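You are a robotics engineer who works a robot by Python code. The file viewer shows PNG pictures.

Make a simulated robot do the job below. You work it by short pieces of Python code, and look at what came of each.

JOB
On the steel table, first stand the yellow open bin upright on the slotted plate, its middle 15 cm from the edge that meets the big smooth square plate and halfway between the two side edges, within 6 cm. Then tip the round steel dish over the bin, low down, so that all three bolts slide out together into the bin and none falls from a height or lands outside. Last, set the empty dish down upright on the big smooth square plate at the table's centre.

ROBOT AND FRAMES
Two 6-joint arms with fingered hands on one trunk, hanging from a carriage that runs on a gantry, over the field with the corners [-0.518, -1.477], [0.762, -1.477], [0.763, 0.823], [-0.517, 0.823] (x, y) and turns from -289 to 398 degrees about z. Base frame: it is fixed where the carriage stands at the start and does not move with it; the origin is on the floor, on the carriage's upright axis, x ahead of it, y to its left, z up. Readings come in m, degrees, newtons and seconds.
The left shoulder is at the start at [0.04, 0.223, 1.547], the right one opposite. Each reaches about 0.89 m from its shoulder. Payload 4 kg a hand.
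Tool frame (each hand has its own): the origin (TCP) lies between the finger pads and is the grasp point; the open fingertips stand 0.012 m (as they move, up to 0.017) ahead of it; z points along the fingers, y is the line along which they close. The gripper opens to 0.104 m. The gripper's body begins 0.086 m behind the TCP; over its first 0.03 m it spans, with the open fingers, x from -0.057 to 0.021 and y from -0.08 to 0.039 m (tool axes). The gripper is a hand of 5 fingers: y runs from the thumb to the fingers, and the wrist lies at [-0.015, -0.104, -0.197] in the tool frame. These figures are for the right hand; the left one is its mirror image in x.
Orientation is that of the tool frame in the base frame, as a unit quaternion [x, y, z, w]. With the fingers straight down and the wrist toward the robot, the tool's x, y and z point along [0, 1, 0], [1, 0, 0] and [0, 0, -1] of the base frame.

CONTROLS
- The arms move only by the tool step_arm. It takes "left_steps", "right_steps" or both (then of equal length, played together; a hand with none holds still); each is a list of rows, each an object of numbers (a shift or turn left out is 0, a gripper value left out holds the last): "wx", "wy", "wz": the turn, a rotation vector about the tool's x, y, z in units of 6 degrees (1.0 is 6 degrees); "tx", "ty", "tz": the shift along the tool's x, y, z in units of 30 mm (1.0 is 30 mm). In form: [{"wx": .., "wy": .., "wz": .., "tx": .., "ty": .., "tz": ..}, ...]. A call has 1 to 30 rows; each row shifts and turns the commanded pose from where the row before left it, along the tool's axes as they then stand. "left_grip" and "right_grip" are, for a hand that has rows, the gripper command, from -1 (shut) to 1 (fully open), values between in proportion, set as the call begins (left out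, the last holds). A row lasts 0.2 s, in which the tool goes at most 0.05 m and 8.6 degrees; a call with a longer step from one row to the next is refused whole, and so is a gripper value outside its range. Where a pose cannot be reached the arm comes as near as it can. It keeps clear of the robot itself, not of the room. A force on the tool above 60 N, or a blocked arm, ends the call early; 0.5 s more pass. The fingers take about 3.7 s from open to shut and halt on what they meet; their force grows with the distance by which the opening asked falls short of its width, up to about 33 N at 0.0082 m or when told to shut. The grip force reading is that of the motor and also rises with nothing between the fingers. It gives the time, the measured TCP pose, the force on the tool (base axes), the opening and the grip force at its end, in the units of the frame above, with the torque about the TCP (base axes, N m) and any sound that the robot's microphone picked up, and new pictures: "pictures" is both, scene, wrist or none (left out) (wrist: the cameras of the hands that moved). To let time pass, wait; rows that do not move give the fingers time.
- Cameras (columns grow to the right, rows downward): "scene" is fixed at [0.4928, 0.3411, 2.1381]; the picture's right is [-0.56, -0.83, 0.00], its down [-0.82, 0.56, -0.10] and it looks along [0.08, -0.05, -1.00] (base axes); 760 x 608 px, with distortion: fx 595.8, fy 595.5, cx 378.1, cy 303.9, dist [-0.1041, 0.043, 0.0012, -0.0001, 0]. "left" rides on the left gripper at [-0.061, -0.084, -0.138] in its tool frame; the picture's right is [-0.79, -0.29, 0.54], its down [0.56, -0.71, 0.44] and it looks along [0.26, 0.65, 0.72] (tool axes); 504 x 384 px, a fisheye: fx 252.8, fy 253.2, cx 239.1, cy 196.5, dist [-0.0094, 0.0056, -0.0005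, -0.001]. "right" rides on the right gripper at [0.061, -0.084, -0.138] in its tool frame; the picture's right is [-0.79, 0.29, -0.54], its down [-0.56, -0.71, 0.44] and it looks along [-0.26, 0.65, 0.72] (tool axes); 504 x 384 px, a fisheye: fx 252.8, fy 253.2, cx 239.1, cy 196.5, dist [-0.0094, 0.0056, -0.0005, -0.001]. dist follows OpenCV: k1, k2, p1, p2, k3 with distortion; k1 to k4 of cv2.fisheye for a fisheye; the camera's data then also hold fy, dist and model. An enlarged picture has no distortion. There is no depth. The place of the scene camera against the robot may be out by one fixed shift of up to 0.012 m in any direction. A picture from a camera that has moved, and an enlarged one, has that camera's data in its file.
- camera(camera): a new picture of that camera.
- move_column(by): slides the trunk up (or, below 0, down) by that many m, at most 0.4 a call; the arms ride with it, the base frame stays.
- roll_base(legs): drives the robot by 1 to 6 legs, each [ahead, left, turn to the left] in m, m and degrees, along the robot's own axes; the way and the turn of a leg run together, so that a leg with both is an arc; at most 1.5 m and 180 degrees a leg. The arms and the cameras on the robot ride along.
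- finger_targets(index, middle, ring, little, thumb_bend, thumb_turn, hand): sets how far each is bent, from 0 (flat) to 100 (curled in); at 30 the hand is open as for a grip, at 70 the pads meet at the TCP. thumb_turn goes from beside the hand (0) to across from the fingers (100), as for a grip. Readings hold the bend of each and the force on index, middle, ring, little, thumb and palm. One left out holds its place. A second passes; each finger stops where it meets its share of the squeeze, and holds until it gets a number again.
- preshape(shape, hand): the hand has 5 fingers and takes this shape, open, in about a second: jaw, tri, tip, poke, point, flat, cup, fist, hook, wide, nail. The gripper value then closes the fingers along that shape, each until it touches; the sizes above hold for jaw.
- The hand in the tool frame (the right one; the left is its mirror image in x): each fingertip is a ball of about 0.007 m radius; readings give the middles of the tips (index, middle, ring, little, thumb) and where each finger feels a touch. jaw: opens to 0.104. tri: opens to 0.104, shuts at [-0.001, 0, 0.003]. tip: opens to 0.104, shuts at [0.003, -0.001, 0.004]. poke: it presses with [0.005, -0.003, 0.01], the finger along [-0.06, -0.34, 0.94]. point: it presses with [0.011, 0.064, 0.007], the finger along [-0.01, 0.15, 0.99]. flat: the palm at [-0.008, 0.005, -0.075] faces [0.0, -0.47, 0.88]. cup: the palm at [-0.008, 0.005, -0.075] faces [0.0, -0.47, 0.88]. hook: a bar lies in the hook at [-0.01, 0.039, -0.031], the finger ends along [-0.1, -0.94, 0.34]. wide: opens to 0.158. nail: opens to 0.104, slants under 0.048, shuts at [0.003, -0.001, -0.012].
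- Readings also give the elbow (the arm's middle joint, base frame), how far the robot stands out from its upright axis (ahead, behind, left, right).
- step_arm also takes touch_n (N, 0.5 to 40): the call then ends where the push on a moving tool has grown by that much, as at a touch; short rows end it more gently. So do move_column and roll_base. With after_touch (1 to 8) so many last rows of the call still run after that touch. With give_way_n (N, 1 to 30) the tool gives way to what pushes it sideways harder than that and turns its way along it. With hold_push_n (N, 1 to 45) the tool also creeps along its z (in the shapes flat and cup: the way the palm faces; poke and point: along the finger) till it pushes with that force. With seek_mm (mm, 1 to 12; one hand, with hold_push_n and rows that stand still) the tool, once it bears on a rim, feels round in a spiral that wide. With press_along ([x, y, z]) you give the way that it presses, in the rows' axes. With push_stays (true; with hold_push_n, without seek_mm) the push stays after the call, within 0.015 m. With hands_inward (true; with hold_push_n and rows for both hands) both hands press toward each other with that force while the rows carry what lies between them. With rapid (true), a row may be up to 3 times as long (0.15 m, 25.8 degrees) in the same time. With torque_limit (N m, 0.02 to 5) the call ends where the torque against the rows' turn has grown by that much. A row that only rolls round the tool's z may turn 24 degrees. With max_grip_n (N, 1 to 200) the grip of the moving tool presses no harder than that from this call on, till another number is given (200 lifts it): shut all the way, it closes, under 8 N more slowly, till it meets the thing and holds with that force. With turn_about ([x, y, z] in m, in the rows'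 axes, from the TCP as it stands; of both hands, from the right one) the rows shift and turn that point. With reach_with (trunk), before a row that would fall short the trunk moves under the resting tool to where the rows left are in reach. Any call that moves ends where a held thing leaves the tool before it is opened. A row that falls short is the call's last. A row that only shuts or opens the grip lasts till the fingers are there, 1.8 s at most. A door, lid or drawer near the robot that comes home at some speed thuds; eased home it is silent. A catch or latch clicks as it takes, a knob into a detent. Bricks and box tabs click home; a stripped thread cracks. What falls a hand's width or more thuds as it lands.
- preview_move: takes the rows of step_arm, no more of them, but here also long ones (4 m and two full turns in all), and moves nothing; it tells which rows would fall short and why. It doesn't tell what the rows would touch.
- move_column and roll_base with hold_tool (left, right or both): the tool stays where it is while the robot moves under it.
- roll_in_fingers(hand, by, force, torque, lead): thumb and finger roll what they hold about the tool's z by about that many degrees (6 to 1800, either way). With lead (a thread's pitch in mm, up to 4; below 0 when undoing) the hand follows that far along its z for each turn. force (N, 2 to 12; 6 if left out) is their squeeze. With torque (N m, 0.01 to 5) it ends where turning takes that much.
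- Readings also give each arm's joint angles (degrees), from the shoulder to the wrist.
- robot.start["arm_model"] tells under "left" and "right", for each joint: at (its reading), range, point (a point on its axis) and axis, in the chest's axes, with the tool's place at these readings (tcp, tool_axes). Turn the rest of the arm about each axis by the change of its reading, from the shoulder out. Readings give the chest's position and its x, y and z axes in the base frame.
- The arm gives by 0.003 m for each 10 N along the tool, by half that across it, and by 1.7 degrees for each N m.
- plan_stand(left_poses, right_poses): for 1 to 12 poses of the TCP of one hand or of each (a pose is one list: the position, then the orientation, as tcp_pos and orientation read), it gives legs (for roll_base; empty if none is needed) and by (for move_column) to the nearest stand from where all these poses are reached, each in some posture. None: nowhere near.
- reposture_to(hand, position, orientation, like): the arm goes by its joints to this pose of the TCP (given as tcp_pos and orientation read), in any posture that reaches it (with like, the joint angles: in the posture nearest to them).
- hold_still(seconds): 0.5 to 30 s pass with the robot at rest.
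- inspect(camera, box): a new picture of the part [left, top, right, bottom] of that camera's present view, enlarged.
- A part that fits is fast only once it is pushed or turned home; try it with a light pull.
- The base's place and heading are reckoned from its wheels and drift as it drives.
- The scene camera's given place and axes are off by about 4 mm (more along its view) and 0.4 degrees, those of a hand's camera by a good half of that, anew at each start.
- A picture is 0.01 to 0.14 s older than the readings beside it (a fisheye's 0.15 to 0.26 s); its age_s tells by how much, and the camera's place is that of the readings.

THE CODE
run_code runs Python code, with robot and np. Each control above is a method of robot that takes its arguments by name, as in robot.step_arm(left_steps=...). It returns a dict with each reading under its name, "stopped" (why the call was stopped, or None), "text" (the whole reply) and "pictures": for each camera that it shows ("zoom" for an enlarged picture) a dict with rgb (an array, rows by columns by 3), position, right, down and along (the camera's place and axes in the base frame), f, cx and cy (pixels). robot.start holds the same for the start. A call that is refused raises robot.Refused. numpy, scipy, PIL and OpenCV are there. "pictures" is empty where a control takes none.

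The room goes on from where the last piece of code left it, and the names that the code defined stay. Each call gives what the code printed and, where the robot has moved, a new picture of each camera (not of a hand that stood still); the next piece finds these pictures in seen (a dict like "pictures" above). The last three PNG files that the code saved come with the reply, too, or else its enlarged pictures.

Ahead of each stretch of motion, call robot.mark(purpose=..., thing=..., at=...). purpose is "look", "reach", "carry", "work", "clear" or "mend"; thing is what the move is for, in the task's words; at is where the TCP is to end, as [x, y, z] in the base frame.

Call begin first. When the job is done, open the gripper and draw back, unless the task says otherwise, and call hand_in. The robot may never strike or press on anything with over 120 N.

Request:
begin()

```text
The code runs in /workdir/runs/start0.
clock: 0.0
left_tcp_pos: [0.4163, 0.4037, 1.2125]
left_orientation: [0.708, 0.707, 0.0, 0.001]
left_force: [0.6, -0.2, 0.4]
left_ft_torque: [-0.02, 0.01, 0.01]
left_opening: 0.1036
left_gripper_force: 0.0
left_shape: jaw
left_bend: [30.0, 30.0, 30.0, 30.0, 30.0, 98.0]
left_finger forces: [0.0, 0.0, 0.0, 0.1, 0.0, 0.0]
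left_fingertips: [[-0.0108, 0.0578, 0.003], [0.01, 0.0584, 0.0043], [0.0311, 0.059, 0.0002], [0.0554, 0.0544, -0.0178], [0.0003, -0.0589, 0.0018]]
left_joint angles: [-23.3, 69.0, 0.0, 131.3, 33.3, -57.6, 46.8]
left_elbow: [0.0188, 0.5434, 1.4218]
right_tcp_pos: [0.6223, 0.0151, 0.9806]
right_orientation: [0.707, 0.707, -0.001, 0.0]
right_force: [-0.6, 0.2, -0.1]
right_ft_torque: [0.0, 0.01, 0.03]
right_opening: 0.1037
right_gripper_force: 0.0
right_shape: jaw
right_bend: [30.0, 30.0, 30.0, 30.0, 30.0, 98.0]
right_finger forces: [0.1, 0.0, 0.1, 0.0, 0.1, 0.0]
right_fingertips: [[0.0106, 0.0578, 0.0025], [-0.0104, 0.0594, 0.0031], [-0.0312, 0.059, 0.0001], [-0.0549, 0.0553, -0.0181], [0.0006, -0.0585, 0.0024]]
right_joint angles: [33.2, -16.0, 0.0, 42.6, 155.4, 41.3, -162.1]
right_elbow: [0.2476, -0.1296, 1.2851]
trunk travel left (down, up): [-0.72, 0.08]
robot x, y, heading: [0.0001, 0.0006, 0.1]
stands out: [0.698, 0.094, 0.624, 0.292]
chest position: [0.0002, 0.0005, 1.5464]
chest axes: [[1.0, 0.0, 0.0], [0.0, 1.0, 0.0], [0.0, 0.0, 1.0]]
at 0 s; pictures: scene, right, left
```

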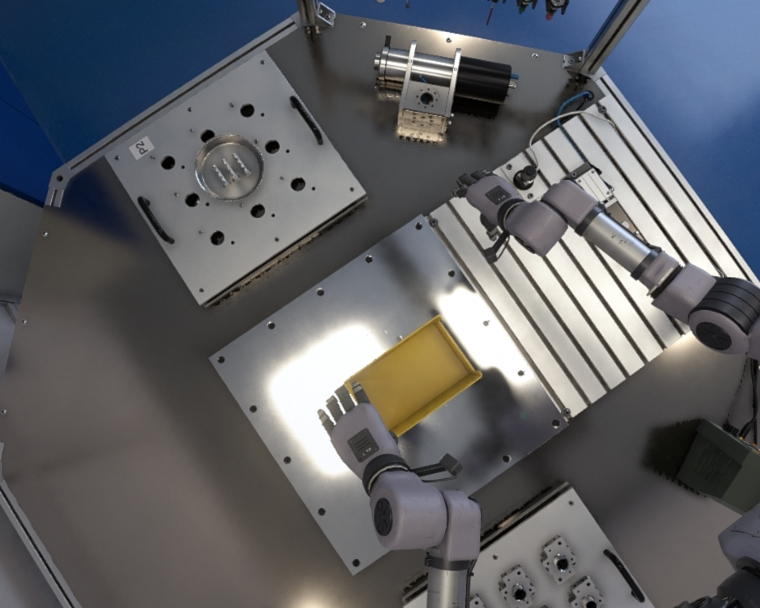

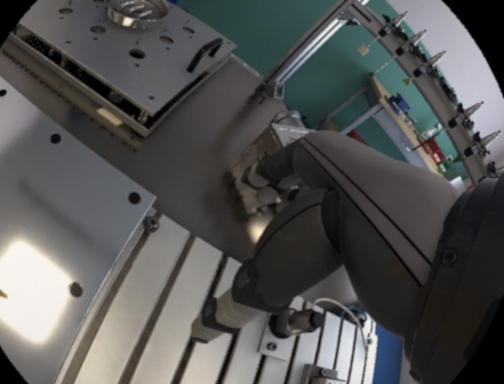

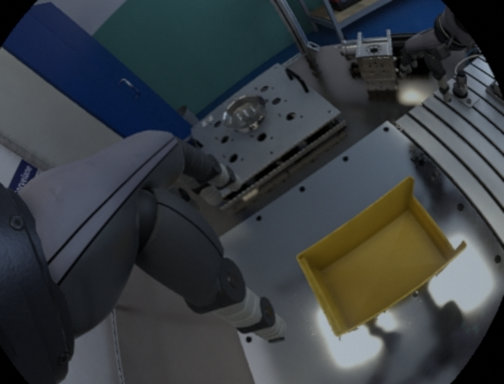

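```python
import numpy as np, cv2, json
from PIL import Image
s=robot.start
print(s.keys())
for k,p in s['pictures'].items():
    print(k,{kk:(vv if kk!='rgb' else vv.shape) for kk,vv in p.items()})
print(json.dumps(s['arm_model'],default=lambda o:np.asarray(o).tolist()))
z1=robot.inspect(camera='scene',box=[320,290,500,450])
z2=robot.inspect(camera='scene',box=[170,110,290,220])
z3=robot.inspect(camera='scene',box=[400,60,760,440])
print({kk:(vv if kk!='rgb' else vv.shape) for kk,vv in z1['pictures']['zoom'].items()})
```

```text
dict_keys(['stopped', 'text', 'clock', 'left_tcp_pos', 'left_orientation', 'left_force', 'left_ft_torque', 'left_opening', 'left_gripper_force', 'left_shape', 'left_bend', 'left_finger forces', 'left_fingertips', 'left_joint angles', 'left_elbow', 'right_tcp_pos', 'right_orientation', 'right_force', 'right_ft_torque', 'right_opening', 'right_gripper_force', 'right_shape', 'right_bend', 'right_finger forces', 'right_fingertips', 'right_joint angles', 'right_elbow', 'trunk travel left (down, up)', 'robot x, y, heading', 'stands out', 'chest position', 'chest axes', 'pictures', 'arm_model'])
scene {'position': array([0.4928, 0.3411, 2.1381]), 'right': array([-0.5604, -0.8282,  0.    ]), 'down': array([-0.8244,  0.5579, -0.0955]), 'along': array([ 0.0791, -0.0535, -0.9954]), 'f': 595.8, 'cx': 378.1, 'cy': 303.9, 'fy': 595.5, 'dist': array([-1.041e-01,  4.300e-02,  1.200e-03, -1.000e-04,  0.000e+00]), 'model': 'radial', 'age_s': 0.087, 'rgb': (608, 760, 3)}
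right {'position': array([0.54  , 0.0759, 1.1176]), 'right': array([ 0.2877, -0.7888,  0.5431]), 'down': array([-0.7059, -0.5579, -0.4363]), 'along': array([ 0.6472, -0.2579, -0.7174]), 'f': 252.8, 'cx': 239.1, 'cy': 196.5, 'fy': 253.2, 'dist': array([-0.0094,  0.0056, -0.0005, -0.001 ]), 'model': 'fisheye', 'age_s': 0.238, 'rgb': (384, 504, 3)}
left {'position': array([0.3327, 0.342 , 1.3496]), 'right': array([-0.2891, -0.7892, -0.5418]), 'down': array([-0.7062,  0.5579, -0.4358]), 'along': array([ 0.6463,  0.2567, -0.7187]), 'f': 252.8, 'cx': 239.1, 'cy': 196.5, 'fy': 253.2, 'dist': array([-0.0094,  0.0056, -0.0005, -0.001 ]), 'model': 'fisheye', 'age_s': 0.198, 'rgb': (384, 504, 3)}
{"left": {"at": [-23.26, 68.99, 0.0, 131.29, 33.29, -57.63, 46.76], "range": [[-66.0, 170.0], [-23.0, 147.0], [0.0, 0.0], [2.0, 144.0], [-164.0, 164.0], [-115.0, 115.0], [-172.0, 172.0]], "point": [[0.04, 0.1523, 0.0], [0.04, 0.223, 0.0], [0.0254, 0.3194, -0.034], [0.0191, 0.5442, -0.1253], [0.1117, 0.5046, -0.1485], [0.3127, 0.4181, -0.1378], [0.3458, 0.418, -0.1817]], "axis": [[0.0, -1.0, 0.0], [0.9187, 0.0, -0.395], [0.0, 0.0, 0.0], [-0.3687, -0.3586, -0.8576], [-0.7838, 0.616, 0.0794], [-0.5825, -0.6848, -0.4379], [-0.6015, 0.0009, 0.7989]], "slides": [false, false, false, false, false, false, false], "tcp": [0.4171, 0.4029, -0.3351], "tool_axes": [[0.0009, 1.0, -0.0004], [1.0, -0.0009, -0.0004], [-0.0004, -0.0004, -1.0]]}, "right": {"at": [33.24, -15.99, 0.0, 42.57, 155.42, 41.33, -162.11], "range": [[-66.0, 170.0], [-23.0, 147.0], [0.0, 0.0], [2.0, 144.0], [-164.0, 164.0], [-115.0, 115.0], [-172.0, 172.0]], "point": [[0.04, -0.1524, 0.0], [0.04, -0.223, 0.0], [0.0944, -0.1946, -0.083], [0.2467, -0.1282, -0.2601], [0.3331, -0.1025, -0.3106], [0.5181, -0.0004, -0.3687], [0.5512, -0.0004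, -0.4126]], "axis": [[0.0, -1.0, 0.0], [-0.8364, 0.0, -0.5481], [0.0, 0.0, 0.0], [0.151, -0.9613, -0.2303], [0.9539, 0.2028, -0.2214], [-0.2452, 0.9517, -0.1848], [0.6019, 0.0, -0.7986]], "slides": [false, false, false, false, false, false, false], "tcp": [0.6225, 0.0146, -0.5659], "tool_axes": [[0.0, 1.0, 0.0001], [1.0, 0.0, 0.0001], [0.0001, 0.0001, -1.0]]}}
{'position': array([0.4928, 0.3411, 2.1381]), 'right': array([-0.5604, -0.8282,  0.    ]), 'down': array([-0.8244,  0.5579, -0.0955]), 'along': array([ 0.0791, -0.0535, -0.9954]), 'f': 2238.1, 'cx': 258.5, 'cy': 52.4, 'age_s': 0.087, 'rgb': (607, 760, 3)}
at 0 s; pictures: 002_zoom.png, 003_zoom.png, 004_zoom.png
```

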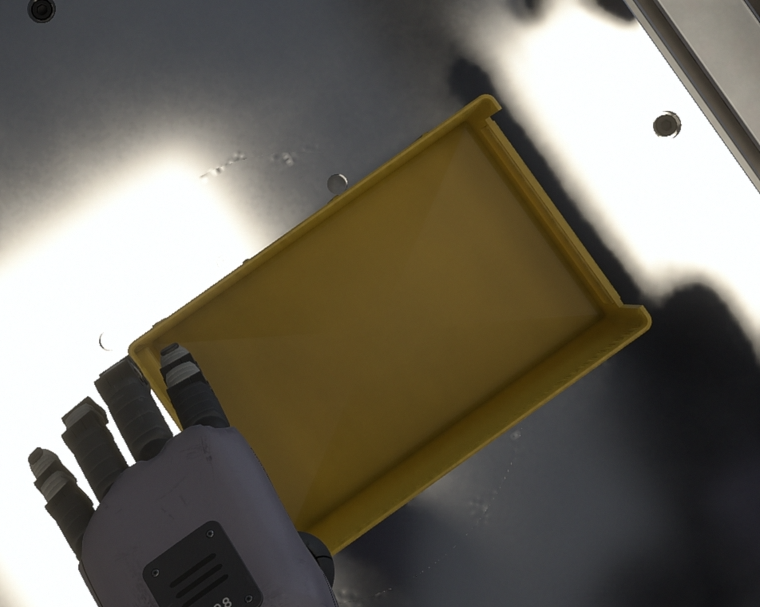

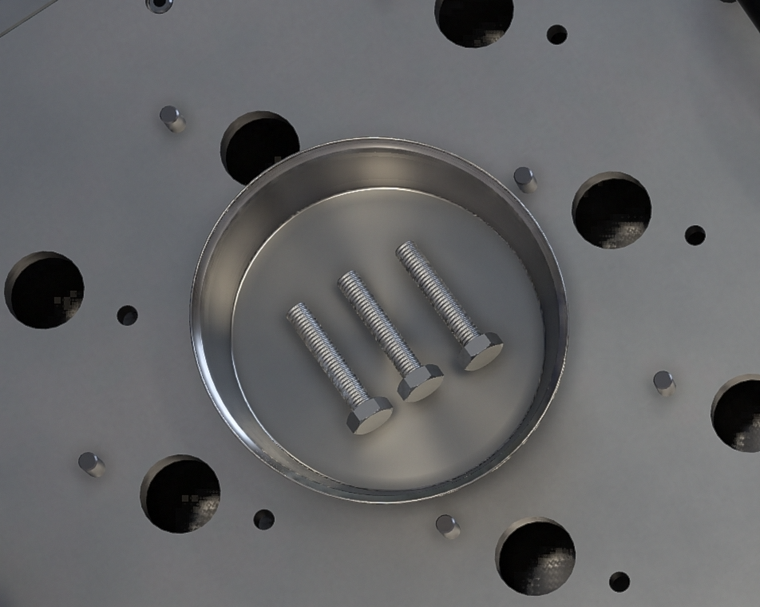

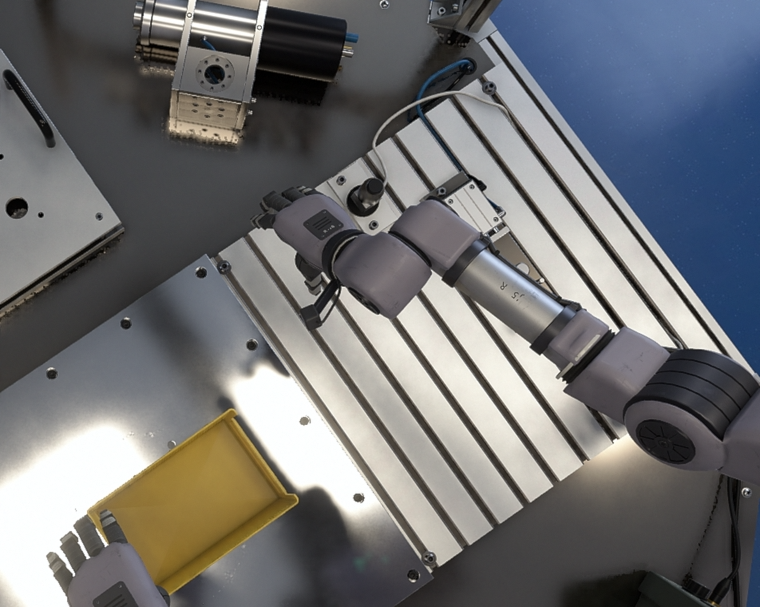

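```python
from scipy.spatial.transform import Rotation as Rot
def ray(p,uv):
    uv=np.array(uv,float).reshape(1,1,2)
    K=np.array([[p['f'],0,p['cx']],[0,p.get('fy',p['f']),p['cy']],[0,0,1]])
    m=p.get('model')
    if m=='fisheye': n=cv2.fisheye.undistortPoints(uv,K,np.array(p['dist'],float).reshape(4,1))[0,0]
    elif m=='radial': n=cv2.undistortPoints(uv,K,np.array(p['dist'],float))[0,0]
    else: n=np.array([(uv[0,0,0]-K[0,2])/K[0,0],(uv[0,0,1]-K[1,2])/K[1,1]])
    d=n[0]*np.array(p['right'])+n[1]*np.array(p['down'])+np.array(p['along'])
    return np.array(p['position'],float),d/np.linalg.norm(d)
def proj(p,X):
    X=np.atleast_2d(np.array(X,float))-np.array(p['position'])
    c=np.stack([X@np.array(p['right']),X@np.array(p['down']),X@np.array(p['along'])],1)
    K=np.array([[p['f'],0,p['cx']],[0,p.get('fy',p['f']),p['cy']],[0,0,1]])
    m=p.get('model')
    if m=='fisheye': return cv2.fisheye.projectPoints(c.reshape(-1,1,3),np.zeros(3),np.zeros(3),K,np.array(p['dist'],float).reshape(4,1))[0].reshape(-1,2)
    d=np.array(p['dist'],float) if m=='radial' else np.zeros(5)
    return cv2.projectPoints(c.reshape(-1,1,3),np.zeros(3),np.zeros(3),K,d)[0].reshape(-1,2)
def onz(p,uv,z):
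    o,d=ray(p,uv); return o+d*(z-o[2])/d[2]
def tri(*obs):
    A=np.zeros((3,3));b=np.zeros(3);rs=[]
    for p,uv in obs:
        o,d=ray(p,uv);M=np.eye(3)-np.outer(d,d);A+=M;b+=M@o;rs.append((o,M))
    X=np.linalg.solve(A,b)
    return X.round(4),[round(float(np.linalg.norm(M@(X-o))),4) for o,M in rs]
S0,R0,L0=s['pictures']['scene'],s['pictures']['right'],s['pictures']['left']
Zb,Zd,Zs=z1['pictures']['zoom'],z2['pictures']['zoom'],z3['pictures']['zoom']
ZLb=robot.inspect(camera='left',box=[280,160,490,350])['pictures']['zoom']
ZLd=robot.inspect(camera='left',box=[180,55,360,200])['pictures']['zoom']
ZRd=robot.inspect(camera='right',box=[40,0,240,150])['pictures']['zoom']
```

```text
at 0 s; pictures: 005_zoom.png, 006_zoom.png, 007_zoom.png
```

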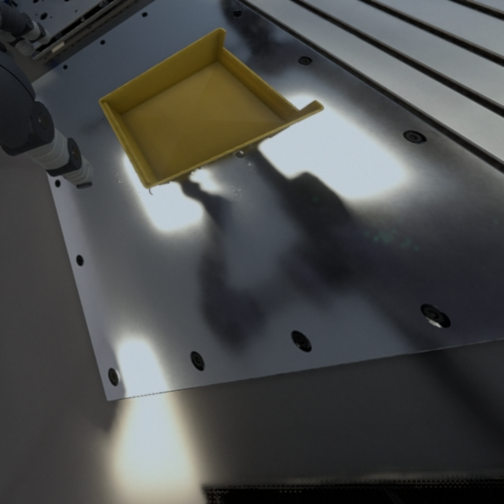

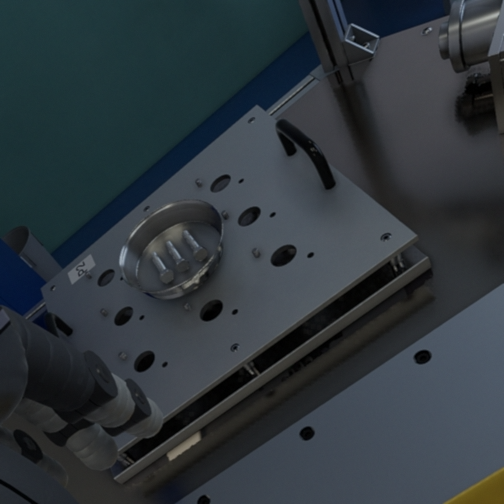

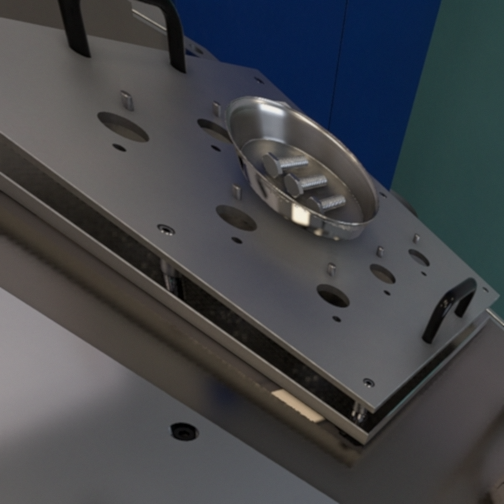

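```python
for Z in (ZLb,ZLd,ZRd,Zd,Zs): print({kk:(vv if kk!='rgb' else vv.shape) for kk,vv in Z.items()})
def show(p,box,scale,name,pts=None,gain=1.0,grid=True):
    im=p['rgb'][box[1]:box[3],box[0]:box[2]].astype(np.float32)
    im=255*(im/255)**(1/gain)
    im=cv2.resize(im.astype(np.uint8),None,fx=scale,fy=scale,interpolation=cv2.INTER_CUBIC)
    if pts is not None:
        for u,v in pts:
            cv2.circle(im,(int(round((u-box[0]+.5)*scale-.5)),int(round((v-box[1]+.5)*scale-.5))),2,(255,0,0),-1)
    Image.fromarray(im).save(name)
# bin corners
print('bin far-right top',tri((Zb,(489,97)),(ZLb,(223,29))))
print('bin near-right top',tri((Zb,(649,322)),(ZLb,(323,107))))
print('bin far-left top',tri((Zb,(130,348)),(ZLb,(99,101))))
# square plate
print('plate corner far right',tri((S0,(421,214)),(L0,(389,121)),(R0,(157,196))))
print('hole far right',tri((S0,(419,226)),(L0,(387,129)),(R0,(134,198))))
print('hole 2',tri((S0,(369,259)),(L0,(346,158)),(R0,(56,139))))
print('hole r2',tri((S0,(451,273)),(R0,(76,289))))
print('plate corner near left',tri((S0,(354,575)),(ZLb,(107,401))))
# fixture
print('fix corner',tri((S0,(367,196)),(ZLd,(417,238)),(ZRd,(375,408))))
print('fix hole a',tri((S0,(297,184)),(ZLd,(284,255)),(ZRd,(333,295))))
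print('fix hole b',tri((Zd,(535,556)),(ZLd,(211,310)),(ZRd,(236,217))))
print('fix small hole b',tri((Zd,(619,581)),(ZLd,(235,312)),(ZRd,(237,240))))
print('bolt mid head',tri((Zd,(424,389)),(ZLd,(184,266)),(ZRd,(292,185))))
```

```text
{'position': array([0.3327, 0.342 , 1.3496]), 'right': array([-0.2891, -0.7892, -0.5418]), 'down': array([-0.7062,  0.5579, -0.4358]), 'along': array([ 0.6463,  0.2567, -0.7187]), 'f': 212.4, 'cx': 48.2, 'cy': 48.2, 'age_s': 0.198, 'rgb': (504, 504, 3)}
{'position': array([0.3327, 0.342 , 1.3496]), 'right': array([-0.2891, -0.7892, -0.5418]), 'down': array([-0.7062,  0.5579, -0.4358]), 'along': array([ 0.6463,  0.2567, -0.7187]), 'f': 586.1, 'cx': 156.9, 'cy': 450.0, 'age_s': 0.198, 'rgb': (504, 504, 3)}
{'position': array([0.54  , 0.0759, 1.1176]), 'right': array([ 0.2877, -0.7888,  0.5431]), 'down': array([-0.7059, -0.5579, -0.4363]), 'along': array([ 0.6472, -0.2579, -0.7174]), 'f': 347.7, 'cx': 502.2, 'cy': 531.6, 'age_s': 0.238, 'rgb': (504, 504, 3)}
{'position': array([0.4928, 0.3411, 2.1381]), 'right': array([-0.5604, -0.8282,  0.    ]), 'down': array([-0.8244,  0.5579, -0.0955]), 'along': array([ 0.0791, -0.0535, -0.9954]), 'f': 3158.5, 'cx': 1179.1, 'cy': 1053.8, 'age_s': 0.087, 'rgb': (607, 760, 3)}
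{'position': array([0.4928, 0.3411, 2.1381]), 'right': array([-0.5604, -0.8282,  0.    ]), 'down': array([-0.8244,  0.5579, -0.0955]), 'along': array([ 0.0791, -0.0535, -0.9954]), 'f': 905.9, 'cx': 139.5, 'cy': 391.3, 'age_s': 0.087, 'rgb': (607, 760, 3)}
bin far-right top (array([0.4979, 0.1888, 0.9575]), [0.0014, 0.0014])
bin near-right top (array([0.3533, 0.1869, 0.9562]), [0.0012, 0.0012])
bin far-left top (array([0.4947, 0.4224, 0.9657]), [0.0027, 0.0027])
plate corner far right (array([0.7078, 0.0781, 0.8414]), [0.0018, 0.0031, 0.0015])
hole far right (array([0.6876, 0.0998, 0.8439]), [0.0011, 0.0005, 0.0012])
hole 2 (array([0.689 , 0.2325, 0.8432]), [0.0002, 0.0006, 0.0008])
hole r2 (array([0.5611, 0.1005, 0.8426]), [0.0014, 0.0014])
plate corner near left (array([0.1501, 0.6334, 0.8688]), [0.0005, 0.0005])
fix corner (array([0.8095, 0.1574, 0.8557]), [0.0026, 0.0025, 0.0039])
fix hole a (array([0.9181, 0.2705, 0.855 ]), [0.001, 0.0002, 0.0009])
fix hole b (array([0.9165, 0.3778, 0.8566]), [0.0013, 0.0018, 0.0011])
fix small hole b (array([0.8885, 0.3548, 0.8552]), [0.0012, 0.0017, 0.0012])
bolt mid head (array([0.9919, 0.3757, 0.8818]), [0.0011, 0.0011, 0.0019])
at 0 s; pictures: none, as the robot has not moved
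```

```python
zp=0.843
for n,uv in dict(sq_fr=(421,214),sq_fl=(208,357),sq_nl=(354,575),sq_nr=(569,425)).items(): print(n,onz(S0,uv,zp).round(4))
for n,uv in dict(sl_far_in=(215,255),sl_near_in=(433,571),sl_far_out=(479,40),sl_far_out2=(492,33),near_mid=(622,435),out_edge=(750,385),sensor=(366,200),vise1=(432,193),vise2=(467,172),vise3=(535,290)).items(): print(n,onz(Zs,uv,zp).round(4))
def ortho(p,z,x0,x1,y0,y1,res,name,step=0.1):
    xs=np.arange(x1,x0,-res);ys=np.arange(y1,y0,-res)
    X,Y=np.meshgrid(xs,ys,indexing='ij')
    uv=proj(p,np.stack([X.ravel(),Y.ravel(),np.full(X.size,z)],1)).reshape(X.shape+(2,)).astype(np.float32)
    im=cv2.remap(p['rgb'],uv[...,0],uv[...,1],cv2.INTER_CUBIC)
    for x in np.arange(np.ceil(x0/step)*step,x1,step):
        r=int((x1-x)/res);cv2.line(im,(0,r),(im.shape[1],r),(0,255,0),1);cv2.putText(im,'%.2f'%x,(2,r-2),0,0.4,(255,0,0))
    for y in np.arange(np.ceil(y0/step)*step,y1,step):
        c=int((y1-y)/res);cv2.line(im,(c,0),(c,im.shape[0]),(0,255,0),1);cv2.putText(im,'%.2f'%y,(c+2,12),0,0.4,(255,0,0))
    Image.fromarray(im).save(name)
ortho(S0,zp,-0.1,1.3,-0.6,0.9,0.0014,'ortho.png')
Zv=robot.inspect(camera='scene',box=[480,130,660,280])['pictures']['zoom']
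ZRs=robot.inspect(camera='right',box=[220,270,380,384])['pictures']['zoom']
Image.fromarray(Zv['rgb']).save('zv.png');Image.fromarray(ZRs['rgb']).save('zrs.png')
```

```text
sq_fr [0.7087 0.0799 0.843 ]
sq_fl [0.7075 0.6445 0.843 ]
sq_nl [0.1436 0.6395 0.843 ]
sq_nr [0.1446 0.0761 0.843 ]
sl_far_in [0.6993 0.0685 0.843 ]
sl_near_in [0.1532 0.0715 0.843 ]
sl_far_out [ 0.7479 -0.443   0.843 ]
sl_far_out2 [ 0.7458 -0.4655  0.843 ]
near_mid [ 0.1572 -0.2646  0.843 ]
out_edge [ 0.1116 -0.4603  0.843 ]
sensor [ 0.643  -0.1614  0.843 ]
vise1 [ 0.5973 -0.2477  0.843 ]
vise2 [ 0.5941 -0.3089  0.843 ]
vise3 [ 0.3963 -0.2869  0.843 ]
at 0 s; pictures: ortho.png, zv.png, zrs.png
```

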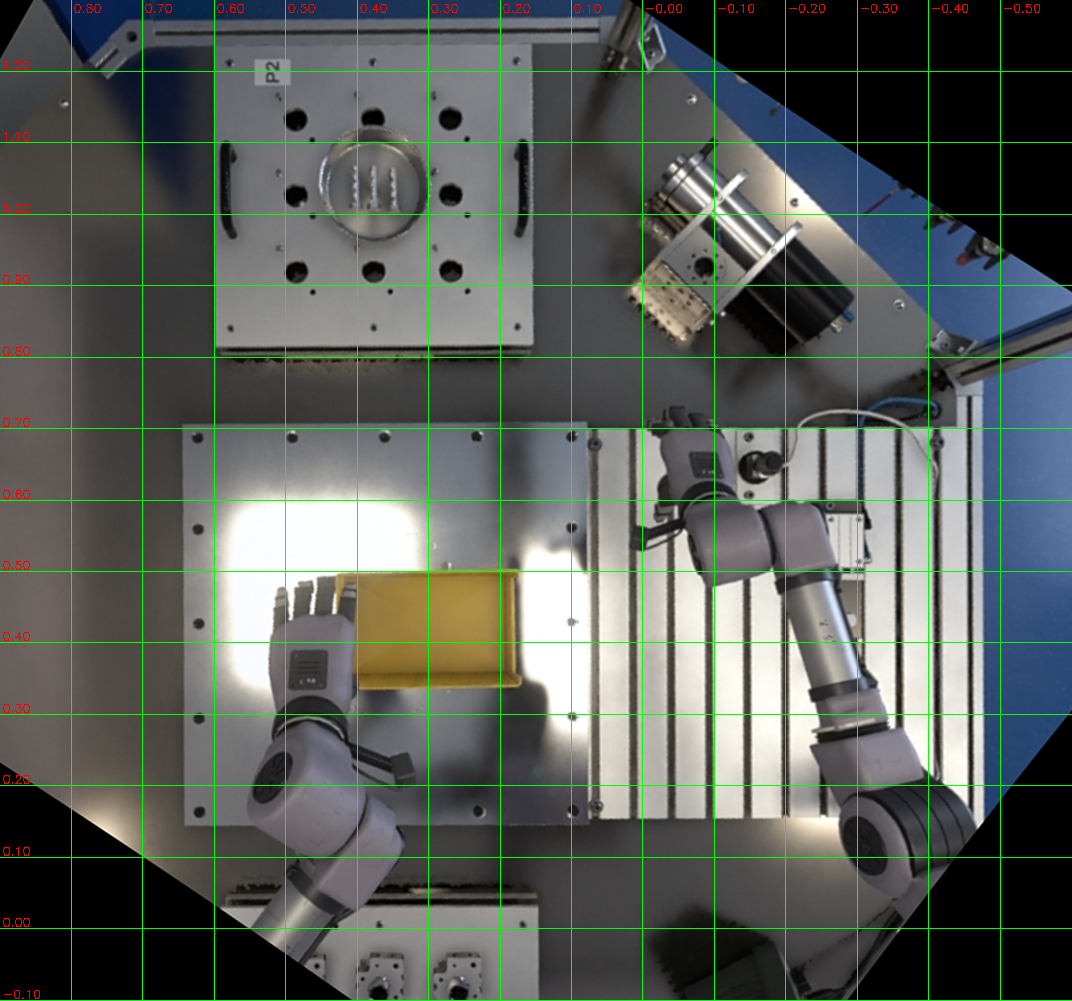

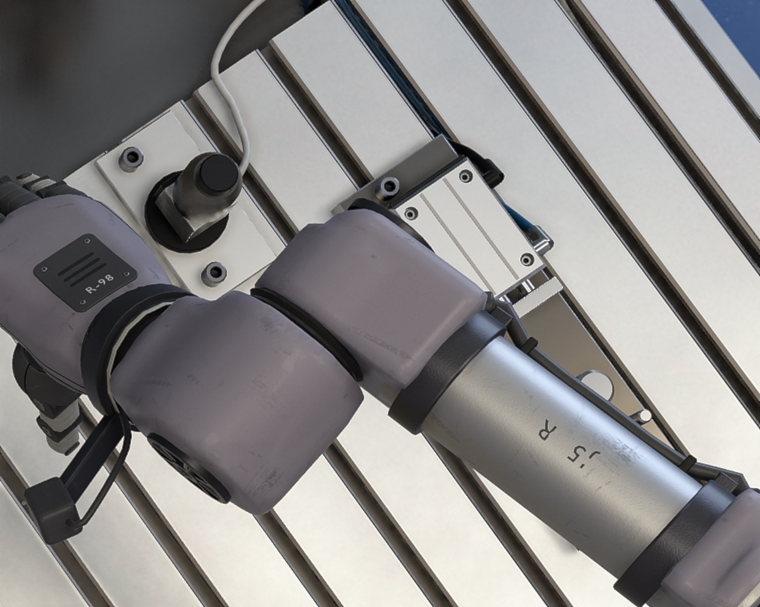

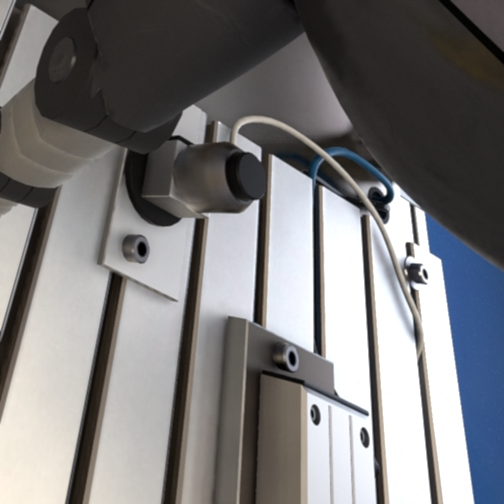

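```python
print('sensor top',tri((Zv,(218,173)),(ZRs,(253,176))))
print('sensor bolt',tri((Zv,(214,271)),(ZRs,(141,248))))
print('slot plate corner',tri((Zv,(270,40)),(ZRs,(270,156))), tri((Zv,(329,3)),(ZRs,(313,177))))
print('cyl screw',tri((Zv,(411,213)),(ZRs,(315,413))),tri((Zv,(465,176)),(ZRs,(365,437))))
print('cyl base corner',tri((Zv,(441,135)),(ZRs,(332,363))))
from scipy.optimize import least_squares
show(Zd,[170,120,590,520],2.4,'d0.png')
show(ZLd,[105,185,245,315],7,'d1.png',gain=1.4)
show(ZRd,[210,80,395,255],5.5,'d2.png',gain=1.2)
```

```text
sensor top (array([ 0.6436, -0.1617,  0.9032]), [0.0023, 0.0023])
sensor bolt (array([ 0.6058, -0.1517,  0.8399]), [0.0022, 0.0022])
slot plate corner (array([ 0.7012, -0.2657,  0.8239]), [0.0025, 0.0025]) (array([ 0.6999, -0.3029,  0.8314]), [0.0013, 0.0013])
cyl screw (array([ 0.5682, -0.2497,  0.8714]), [0.0022, 0.0022]) (array([ 0.5681, -0.2867,  0.8724]), [0.0025, 0.0025])
cyl base corner (array([ 0.5975, -0.3053,  0.8411]), [0.0023, 0.0023])
at 0 s; pictures: d0.png, d1.png, d2.png
```

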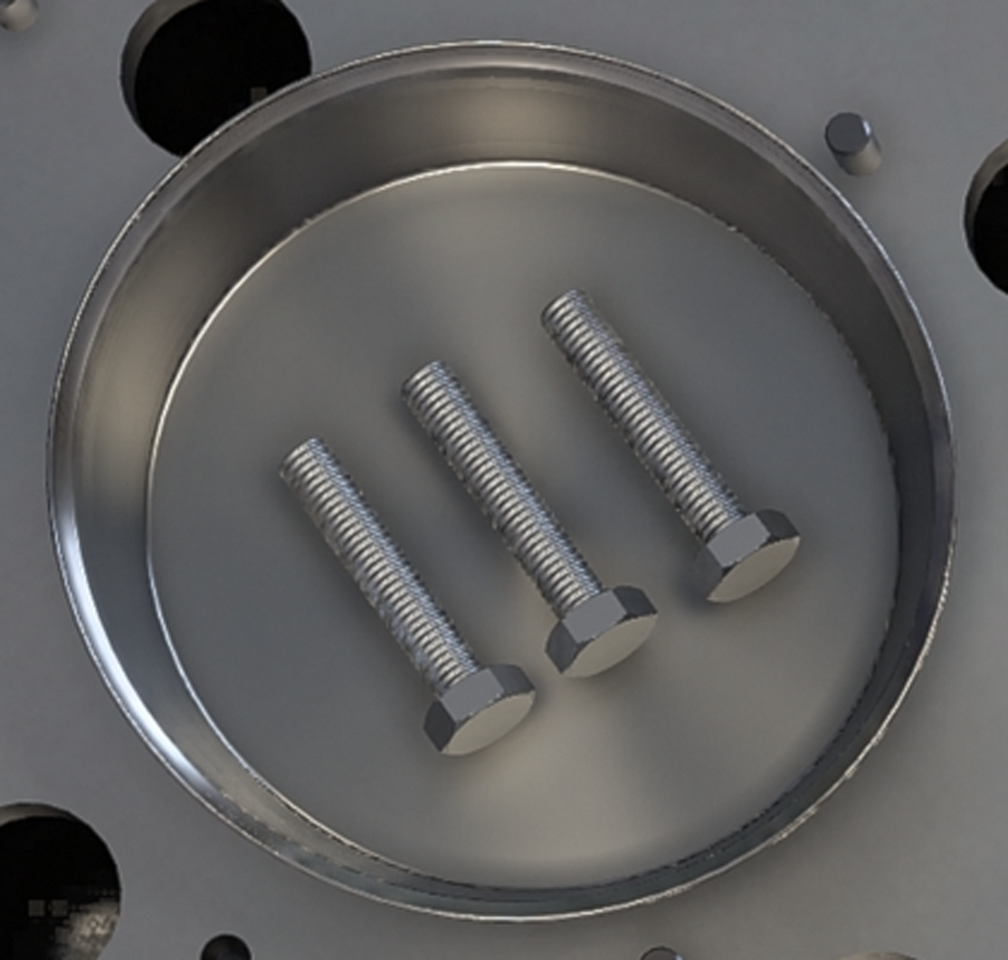

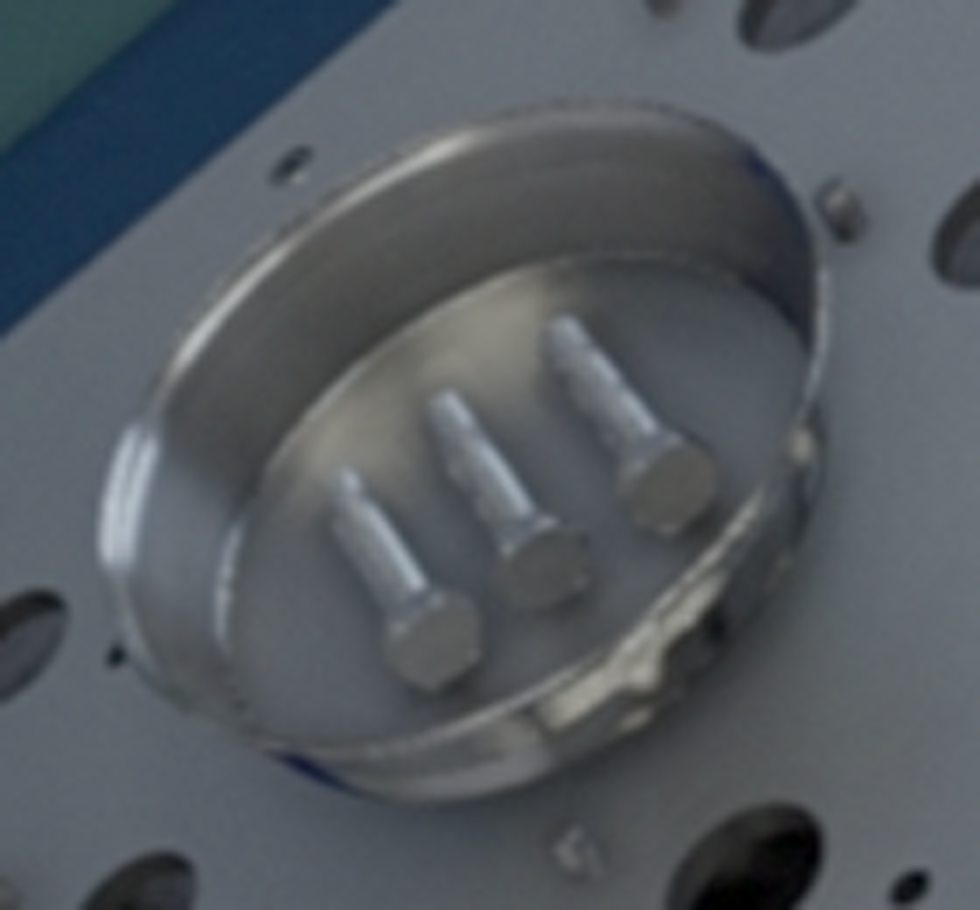

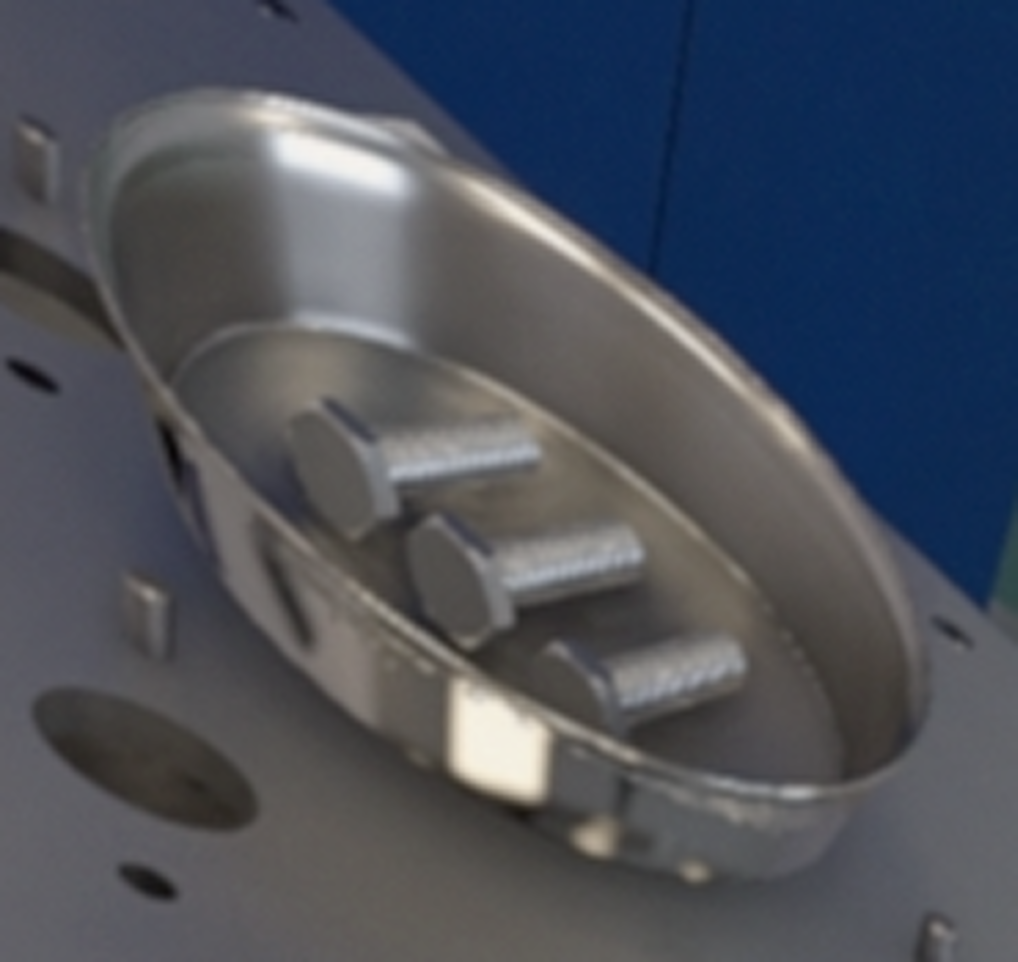

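```python
def unsh(pts,box,sc): return [((u+.5)/sc-.5+box[0],(v+.5)/sc-.5+box[1]) for u,v in pts]
rim=[(Zd,unsh([(490,40),(310,77),(183,158),(85,298),(47,470),(80,640),(190,800),(350,895),(520,922),(690,890),(850,776),(935,630),(957,490),(920,315),(810,160),(660,68)],[170,120],2.4)),
     (ZLd,unsh([(600,100),(440,135),(300,222),(180,350),(100,510),(125,640),(270,750),(400,745),(560,685),(700,575),(800,420),(828,280),(760,150)],[105,185],7)),
     (ZRd,unsh([(220,90),(110,125),(85,220),(140,360),(260,510),(420,650),(600,750),(800,798),(900,765),(928,680),(870,520),(780,400),(620,255),(440,150)],[210,80],5.5))]
flo=[(Zd,unsh([(520,163),(310,220),(190,360),(148,530),(190,690),(320,830),(520,888),(720,835),(850,700),(898,520),(850,345),(730,225)],[170,120],2.4)),
     (ZLd,unsh([(620,257),(500,275),(380,350),(280,455),(225,580),(760,305)],[105,185],7)),
     (ZRd,unsh([(190,360),(250,327),(340,327),(450,365),(600,465),(740,580),(820,685)],[210,80],5.5))]
def fitc(obs,x0):
    def res(v):
        r=[]
        for p,pts in obs:
            th=np.linspace(0,2*np.pi,1440)
            C=proj(p,np.stack([v[0]+v[3]*np.cos(th),v[1]+v[3]*np.sin(th),np.full_like(th,v[2])],1))
            sc=np.linalg.norm(v[:3]-p['position'])/p['f']
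            for uv in pts:
                X=onz(p,uv,v[2]); sg=np.sign(np.linalg.norm(X[:2]-v[:2])-v[3])
                r.append(sg*np.min(np.linalg.norm(C-np.array(uv),axis=1))*sc)
        return np.array(r)
    o=least_squares(res,x0,diff_step=1e-4,x_scale=0.01); return o.x.round(4),np.sqrt(np.mean(o.fun**2)).round(4)
print(fitc(rim,[1.02,.375,.9,.075]));print(fitc(flo,[1.02,.375,.87,.06]))
for i,j in((0,1),(0,2),(1,2)): print(i,j,fitc([rim[i],rim[j]],[1.02,.375,.9,.075]),fitc([flo[i],flo[j]],[1.02,.375,.87,.06]))
print('pin top',tri((Zd,(446,523)),(ZRd,unsh([(143,580)],[210,80],5.5)[0])))
show(ZLb,[85,15,340,205],4,'b1.png',gain=1.4)
show(Zb,[400,70,680,370],3.2,'b0.png',gain=1.4)
```

```text
(array([1.0168, 0.3739, 0.9038, 0.0796]), np.float64(0.0074))
(array([1.0197, 0.3758, 0.8826, 0.0621]), np.float64(0.0035))
0 1 (array([1.015 , 0.3755, 0.9061, 0.0773]), np.float64(0.0035)) (array([1.0149, 0.3778, 0.8873, 0.0629]), np.float64(0.002))
0 2 (array([1.0161, 0.3727, 0.9041, 0.0794]), np.float64(0.0083)) (array([1.019 , 0.3746, 0.8822, 0.0626]), np.float64(0.0031))
1 2 (array([1.0242, 0.3759, 0.901 , 0.0837]), np.float64(0.0084)) (array([1.03  , 0.3807, 0.8796, 0.0605]), np.float64(0.0017))
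pin top (array([0.9442, 0.3992, 0.8674]), [0.0003, 0.0003])
at 0 s; pictures: b1.png, b0.png
```

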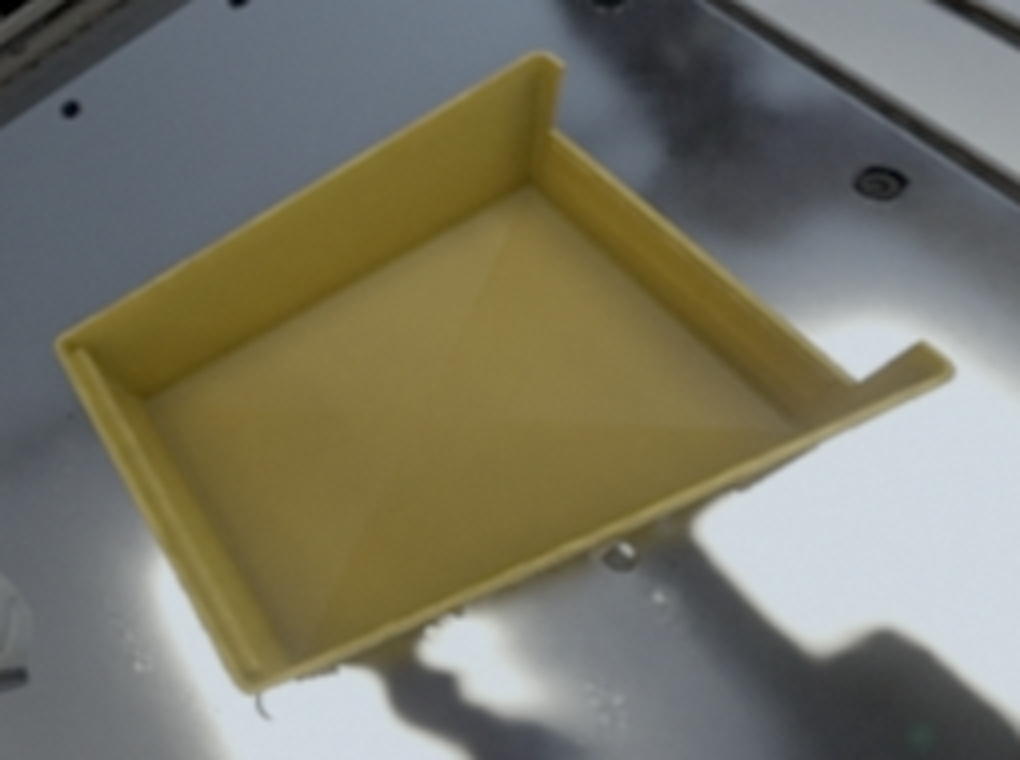

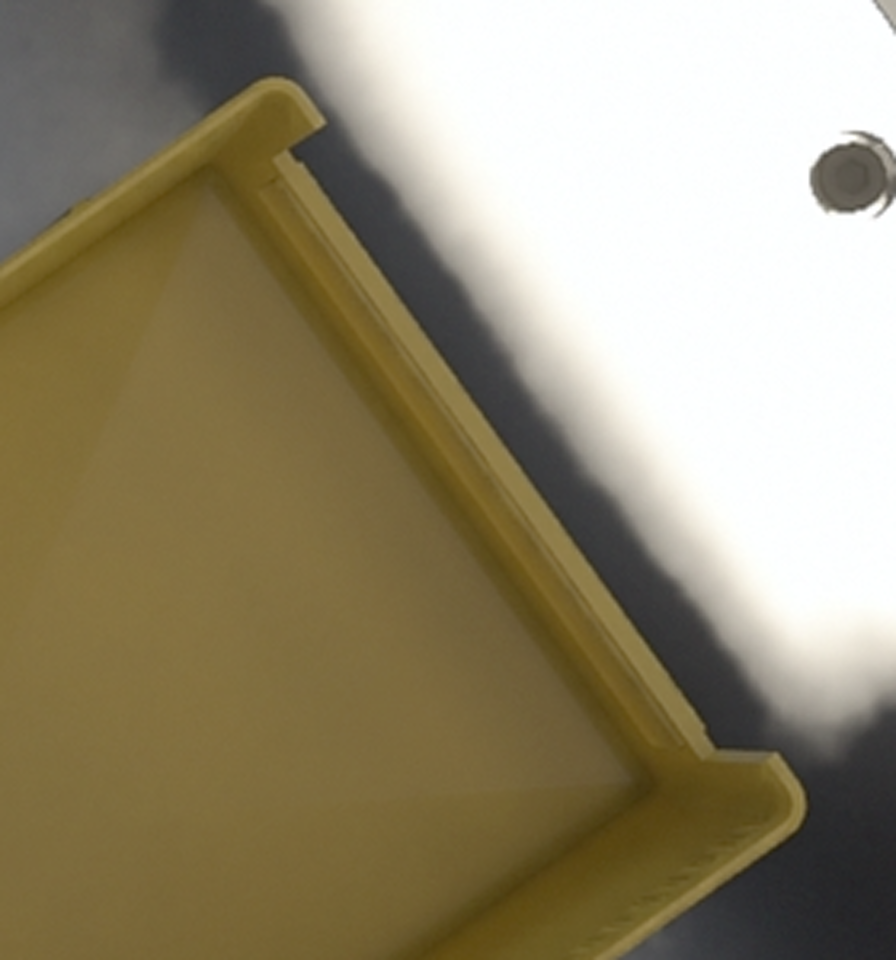

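```python
def circ(v,n=200):
    nn=np.array([v[4],v[5],1.0]) if len(v)>4 else np.array([0,0,1.]);nn/=np.linalg.norm(nn)
    a=np.cross([0,1,0],nn);a/=np.linalg.norm(a);b=np.cross(nn,a)
    th=np.linspace(0,2*np.pi,n)
    return np.array(v[:3])+v[3]*(np.outer(np.cos(th),a)+np.outer(np.sin(th),b))
def cres(obs,P):
    r=[]
    for p,pts in obs:
        C=proj(p,P);sc=np.linalg.norm(P.mean(0)-p['position'])/p['f']
        A=C[:-1];D=C[1:]-C[:-1]
        for uv in pts:
            w=np.array(uv)-A;t=np.clip((w*D).sum(1)/(D*D).sum(1),0,1);e=w-t[:,None]*D;i=np.argmin((e*e).sum(1))
            r.append((D[i,0]*w[i,1]-D[i,1]*w[i,0])/np.linalg.norm(D[i])*sc)
    return np.array(r)
def fitc(obs,x0):
    o=least_squares(lambda v:cres(obs,circ(v)),x0,x_scale=0.01); return o.x.round(4),np.sqrt(np.mean(o.fun**2)).round(4)
print(fitc(rim,[1.02,.375,.9,.075]));print(fitc(flo,[1.02,.375,.87,.06]))
vr=fitc(rim,[1.02,.375,.9,.075,0,0]);vf=fitc(flo,[1.02,.375,.87,.06,0,0]);print(vr,vf)
for i,j in((0,1),(0,2),(1,2)): print(i,j,fitc([rim[i],rim[j]],[1.02,.375,.9,.075,0,0]),fitc([flo[i],flo[j]],[1.02,.375,.87,.06,0,0]))
b1=lambda u,v:(ZLb,unsh([(u,v)],[85,15],4)[0]); b0=lambda u,v:(Zb,unsh([(u,v)],[400,70],3.2)[0])
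print('floor far right',tri(b1(530,183),b0(212,168)))
print('lip far',tri(b1(553,131),b0(290,152)));print('lip near',tri(b1(858,383),b0(715,750)))
print('top far tip',tri(b1(563,66),b0(326,122)));print('top near tip',tri(b1(922,342),b0(779,753)))
print('floor far left',tri(b1(143,402),(Zb,(155,345))))
for z in(0.955,0.96,0.965):
  print(z,[onz(*b1(*uv),z).round(4) for uv in [(56,345),(248,694),(545,52),(955,372)]],[onz(Zb,uv,z).round(4) for uv in [(129,348),(489,95),(651,322),(335,555)]])
```

```text
(array([1.0169, 0.3739, 0.9037, 0.0796]), np.float64(0.0074))
(array([1.0197, 0.3758, 0.8825, 0.0621]), np.float64(0.0035))
(array([ 1.0176,  0.374 ,  0.9032,  0.0742, -0.1423, -0.092 ]), np.float64(0.0015)) (array([ 1.0206,  0.3769,  0.874 ,  0.0625, -0.1627, -0.0844]), np.float64(0.0016))
0 1 (array([ 1.0146,  0.3751,  0.9063,  0.0744, -0.1238, -0.0783]), np.float64(0.0008)) (array([ 1.0181,  0.3768,  0.8787,  0.0623, -0.1333, -0.1213]), np.float64(0.001))
0 2 (array([ 1.0168,  0.3732,  0.9035,  0.0742, -0.1441, -0.093 ]), np.float64(0.0012)) (array([ 1.0199,  0.3762,  0.8752,  0.0625, -0.1368, -0.0704]), np.float64(0.0013))
1 2 (array([ 1.0234,  0.3765,  0.9009,  0.0751, -0.1405, -0.0949]), np.float64(0.0007)) (array([ 1.0317,  0.3803,  0.874 ,  0.0627, -0.0587, -0.0661]), np.float64(0.0009))
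floor far right (array([0.495 , 0.195 , 0.8419]), [0.0005, 0.0005])
lip far (array([0.4899, 0.1898, 0.9038]), [0.0011, 0.0011])
lip near (array([0.363 , 0.1856, 0.8952]), [0.0004, 0.0004])
top far tip (array([0.4906, 0.1886, 0.9608]), [0.0006, 0.0006])
top near tip (array([0.3623, 0.1841, 0.9514]), [0.0006, 0.0006])
floor far left (array([0.4884, 0.4174, 0.8548]), [0.0029, 0.0029])
0.955 [array([0.499 , 0.4278, 0.955 ]), array([0.3475, 0.4232, 0.955 ]), array([0.5022, 0.1869, 0.955 ]), array([0.3517, 0.186 , 0.955 ])] [array([0.4959, 0.421 , 0.955 ]), array([0.4996, 0.189 , 0.955 ]), array([0.3536, 0.1865, 0.955 ]), array([0.3471, 0.3917, 0.955 ])]
0.96 [array([0.4968, 0.4267, 0.96  ]), array([0.3473, 0.4221, 0.96  ]), array([0.5   , 0.1889, 0.96  ]), array([0.3514, 0.188 , 0.96  ])] [array([0.4959, 0.4207, 0.96  ]), array([0.4995, 0.1897, 0.96  ]), array([0.3542, 0.1872, 0.96  ]), array([0.3478, 0.3915, 0.96  ])]
0.965 [array([0.4947, 0.4256, 0.965 ]), array([0.3471, 0.4211, 0.965 ]), array([0.4979, 0.1909, 0.965 ]), array([0.3512, 0.19  , 0.965 ])] [array([0.4959, 0.4204, 0.965 ]), array([0.4995, 0.1903, 0.965 ]), array([0.3548, 0.1878, 0.965 ]), array([0.3484, 0.3913, 0.965 ])]
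at 0 s; pictures: none, as the robot has not moved
```

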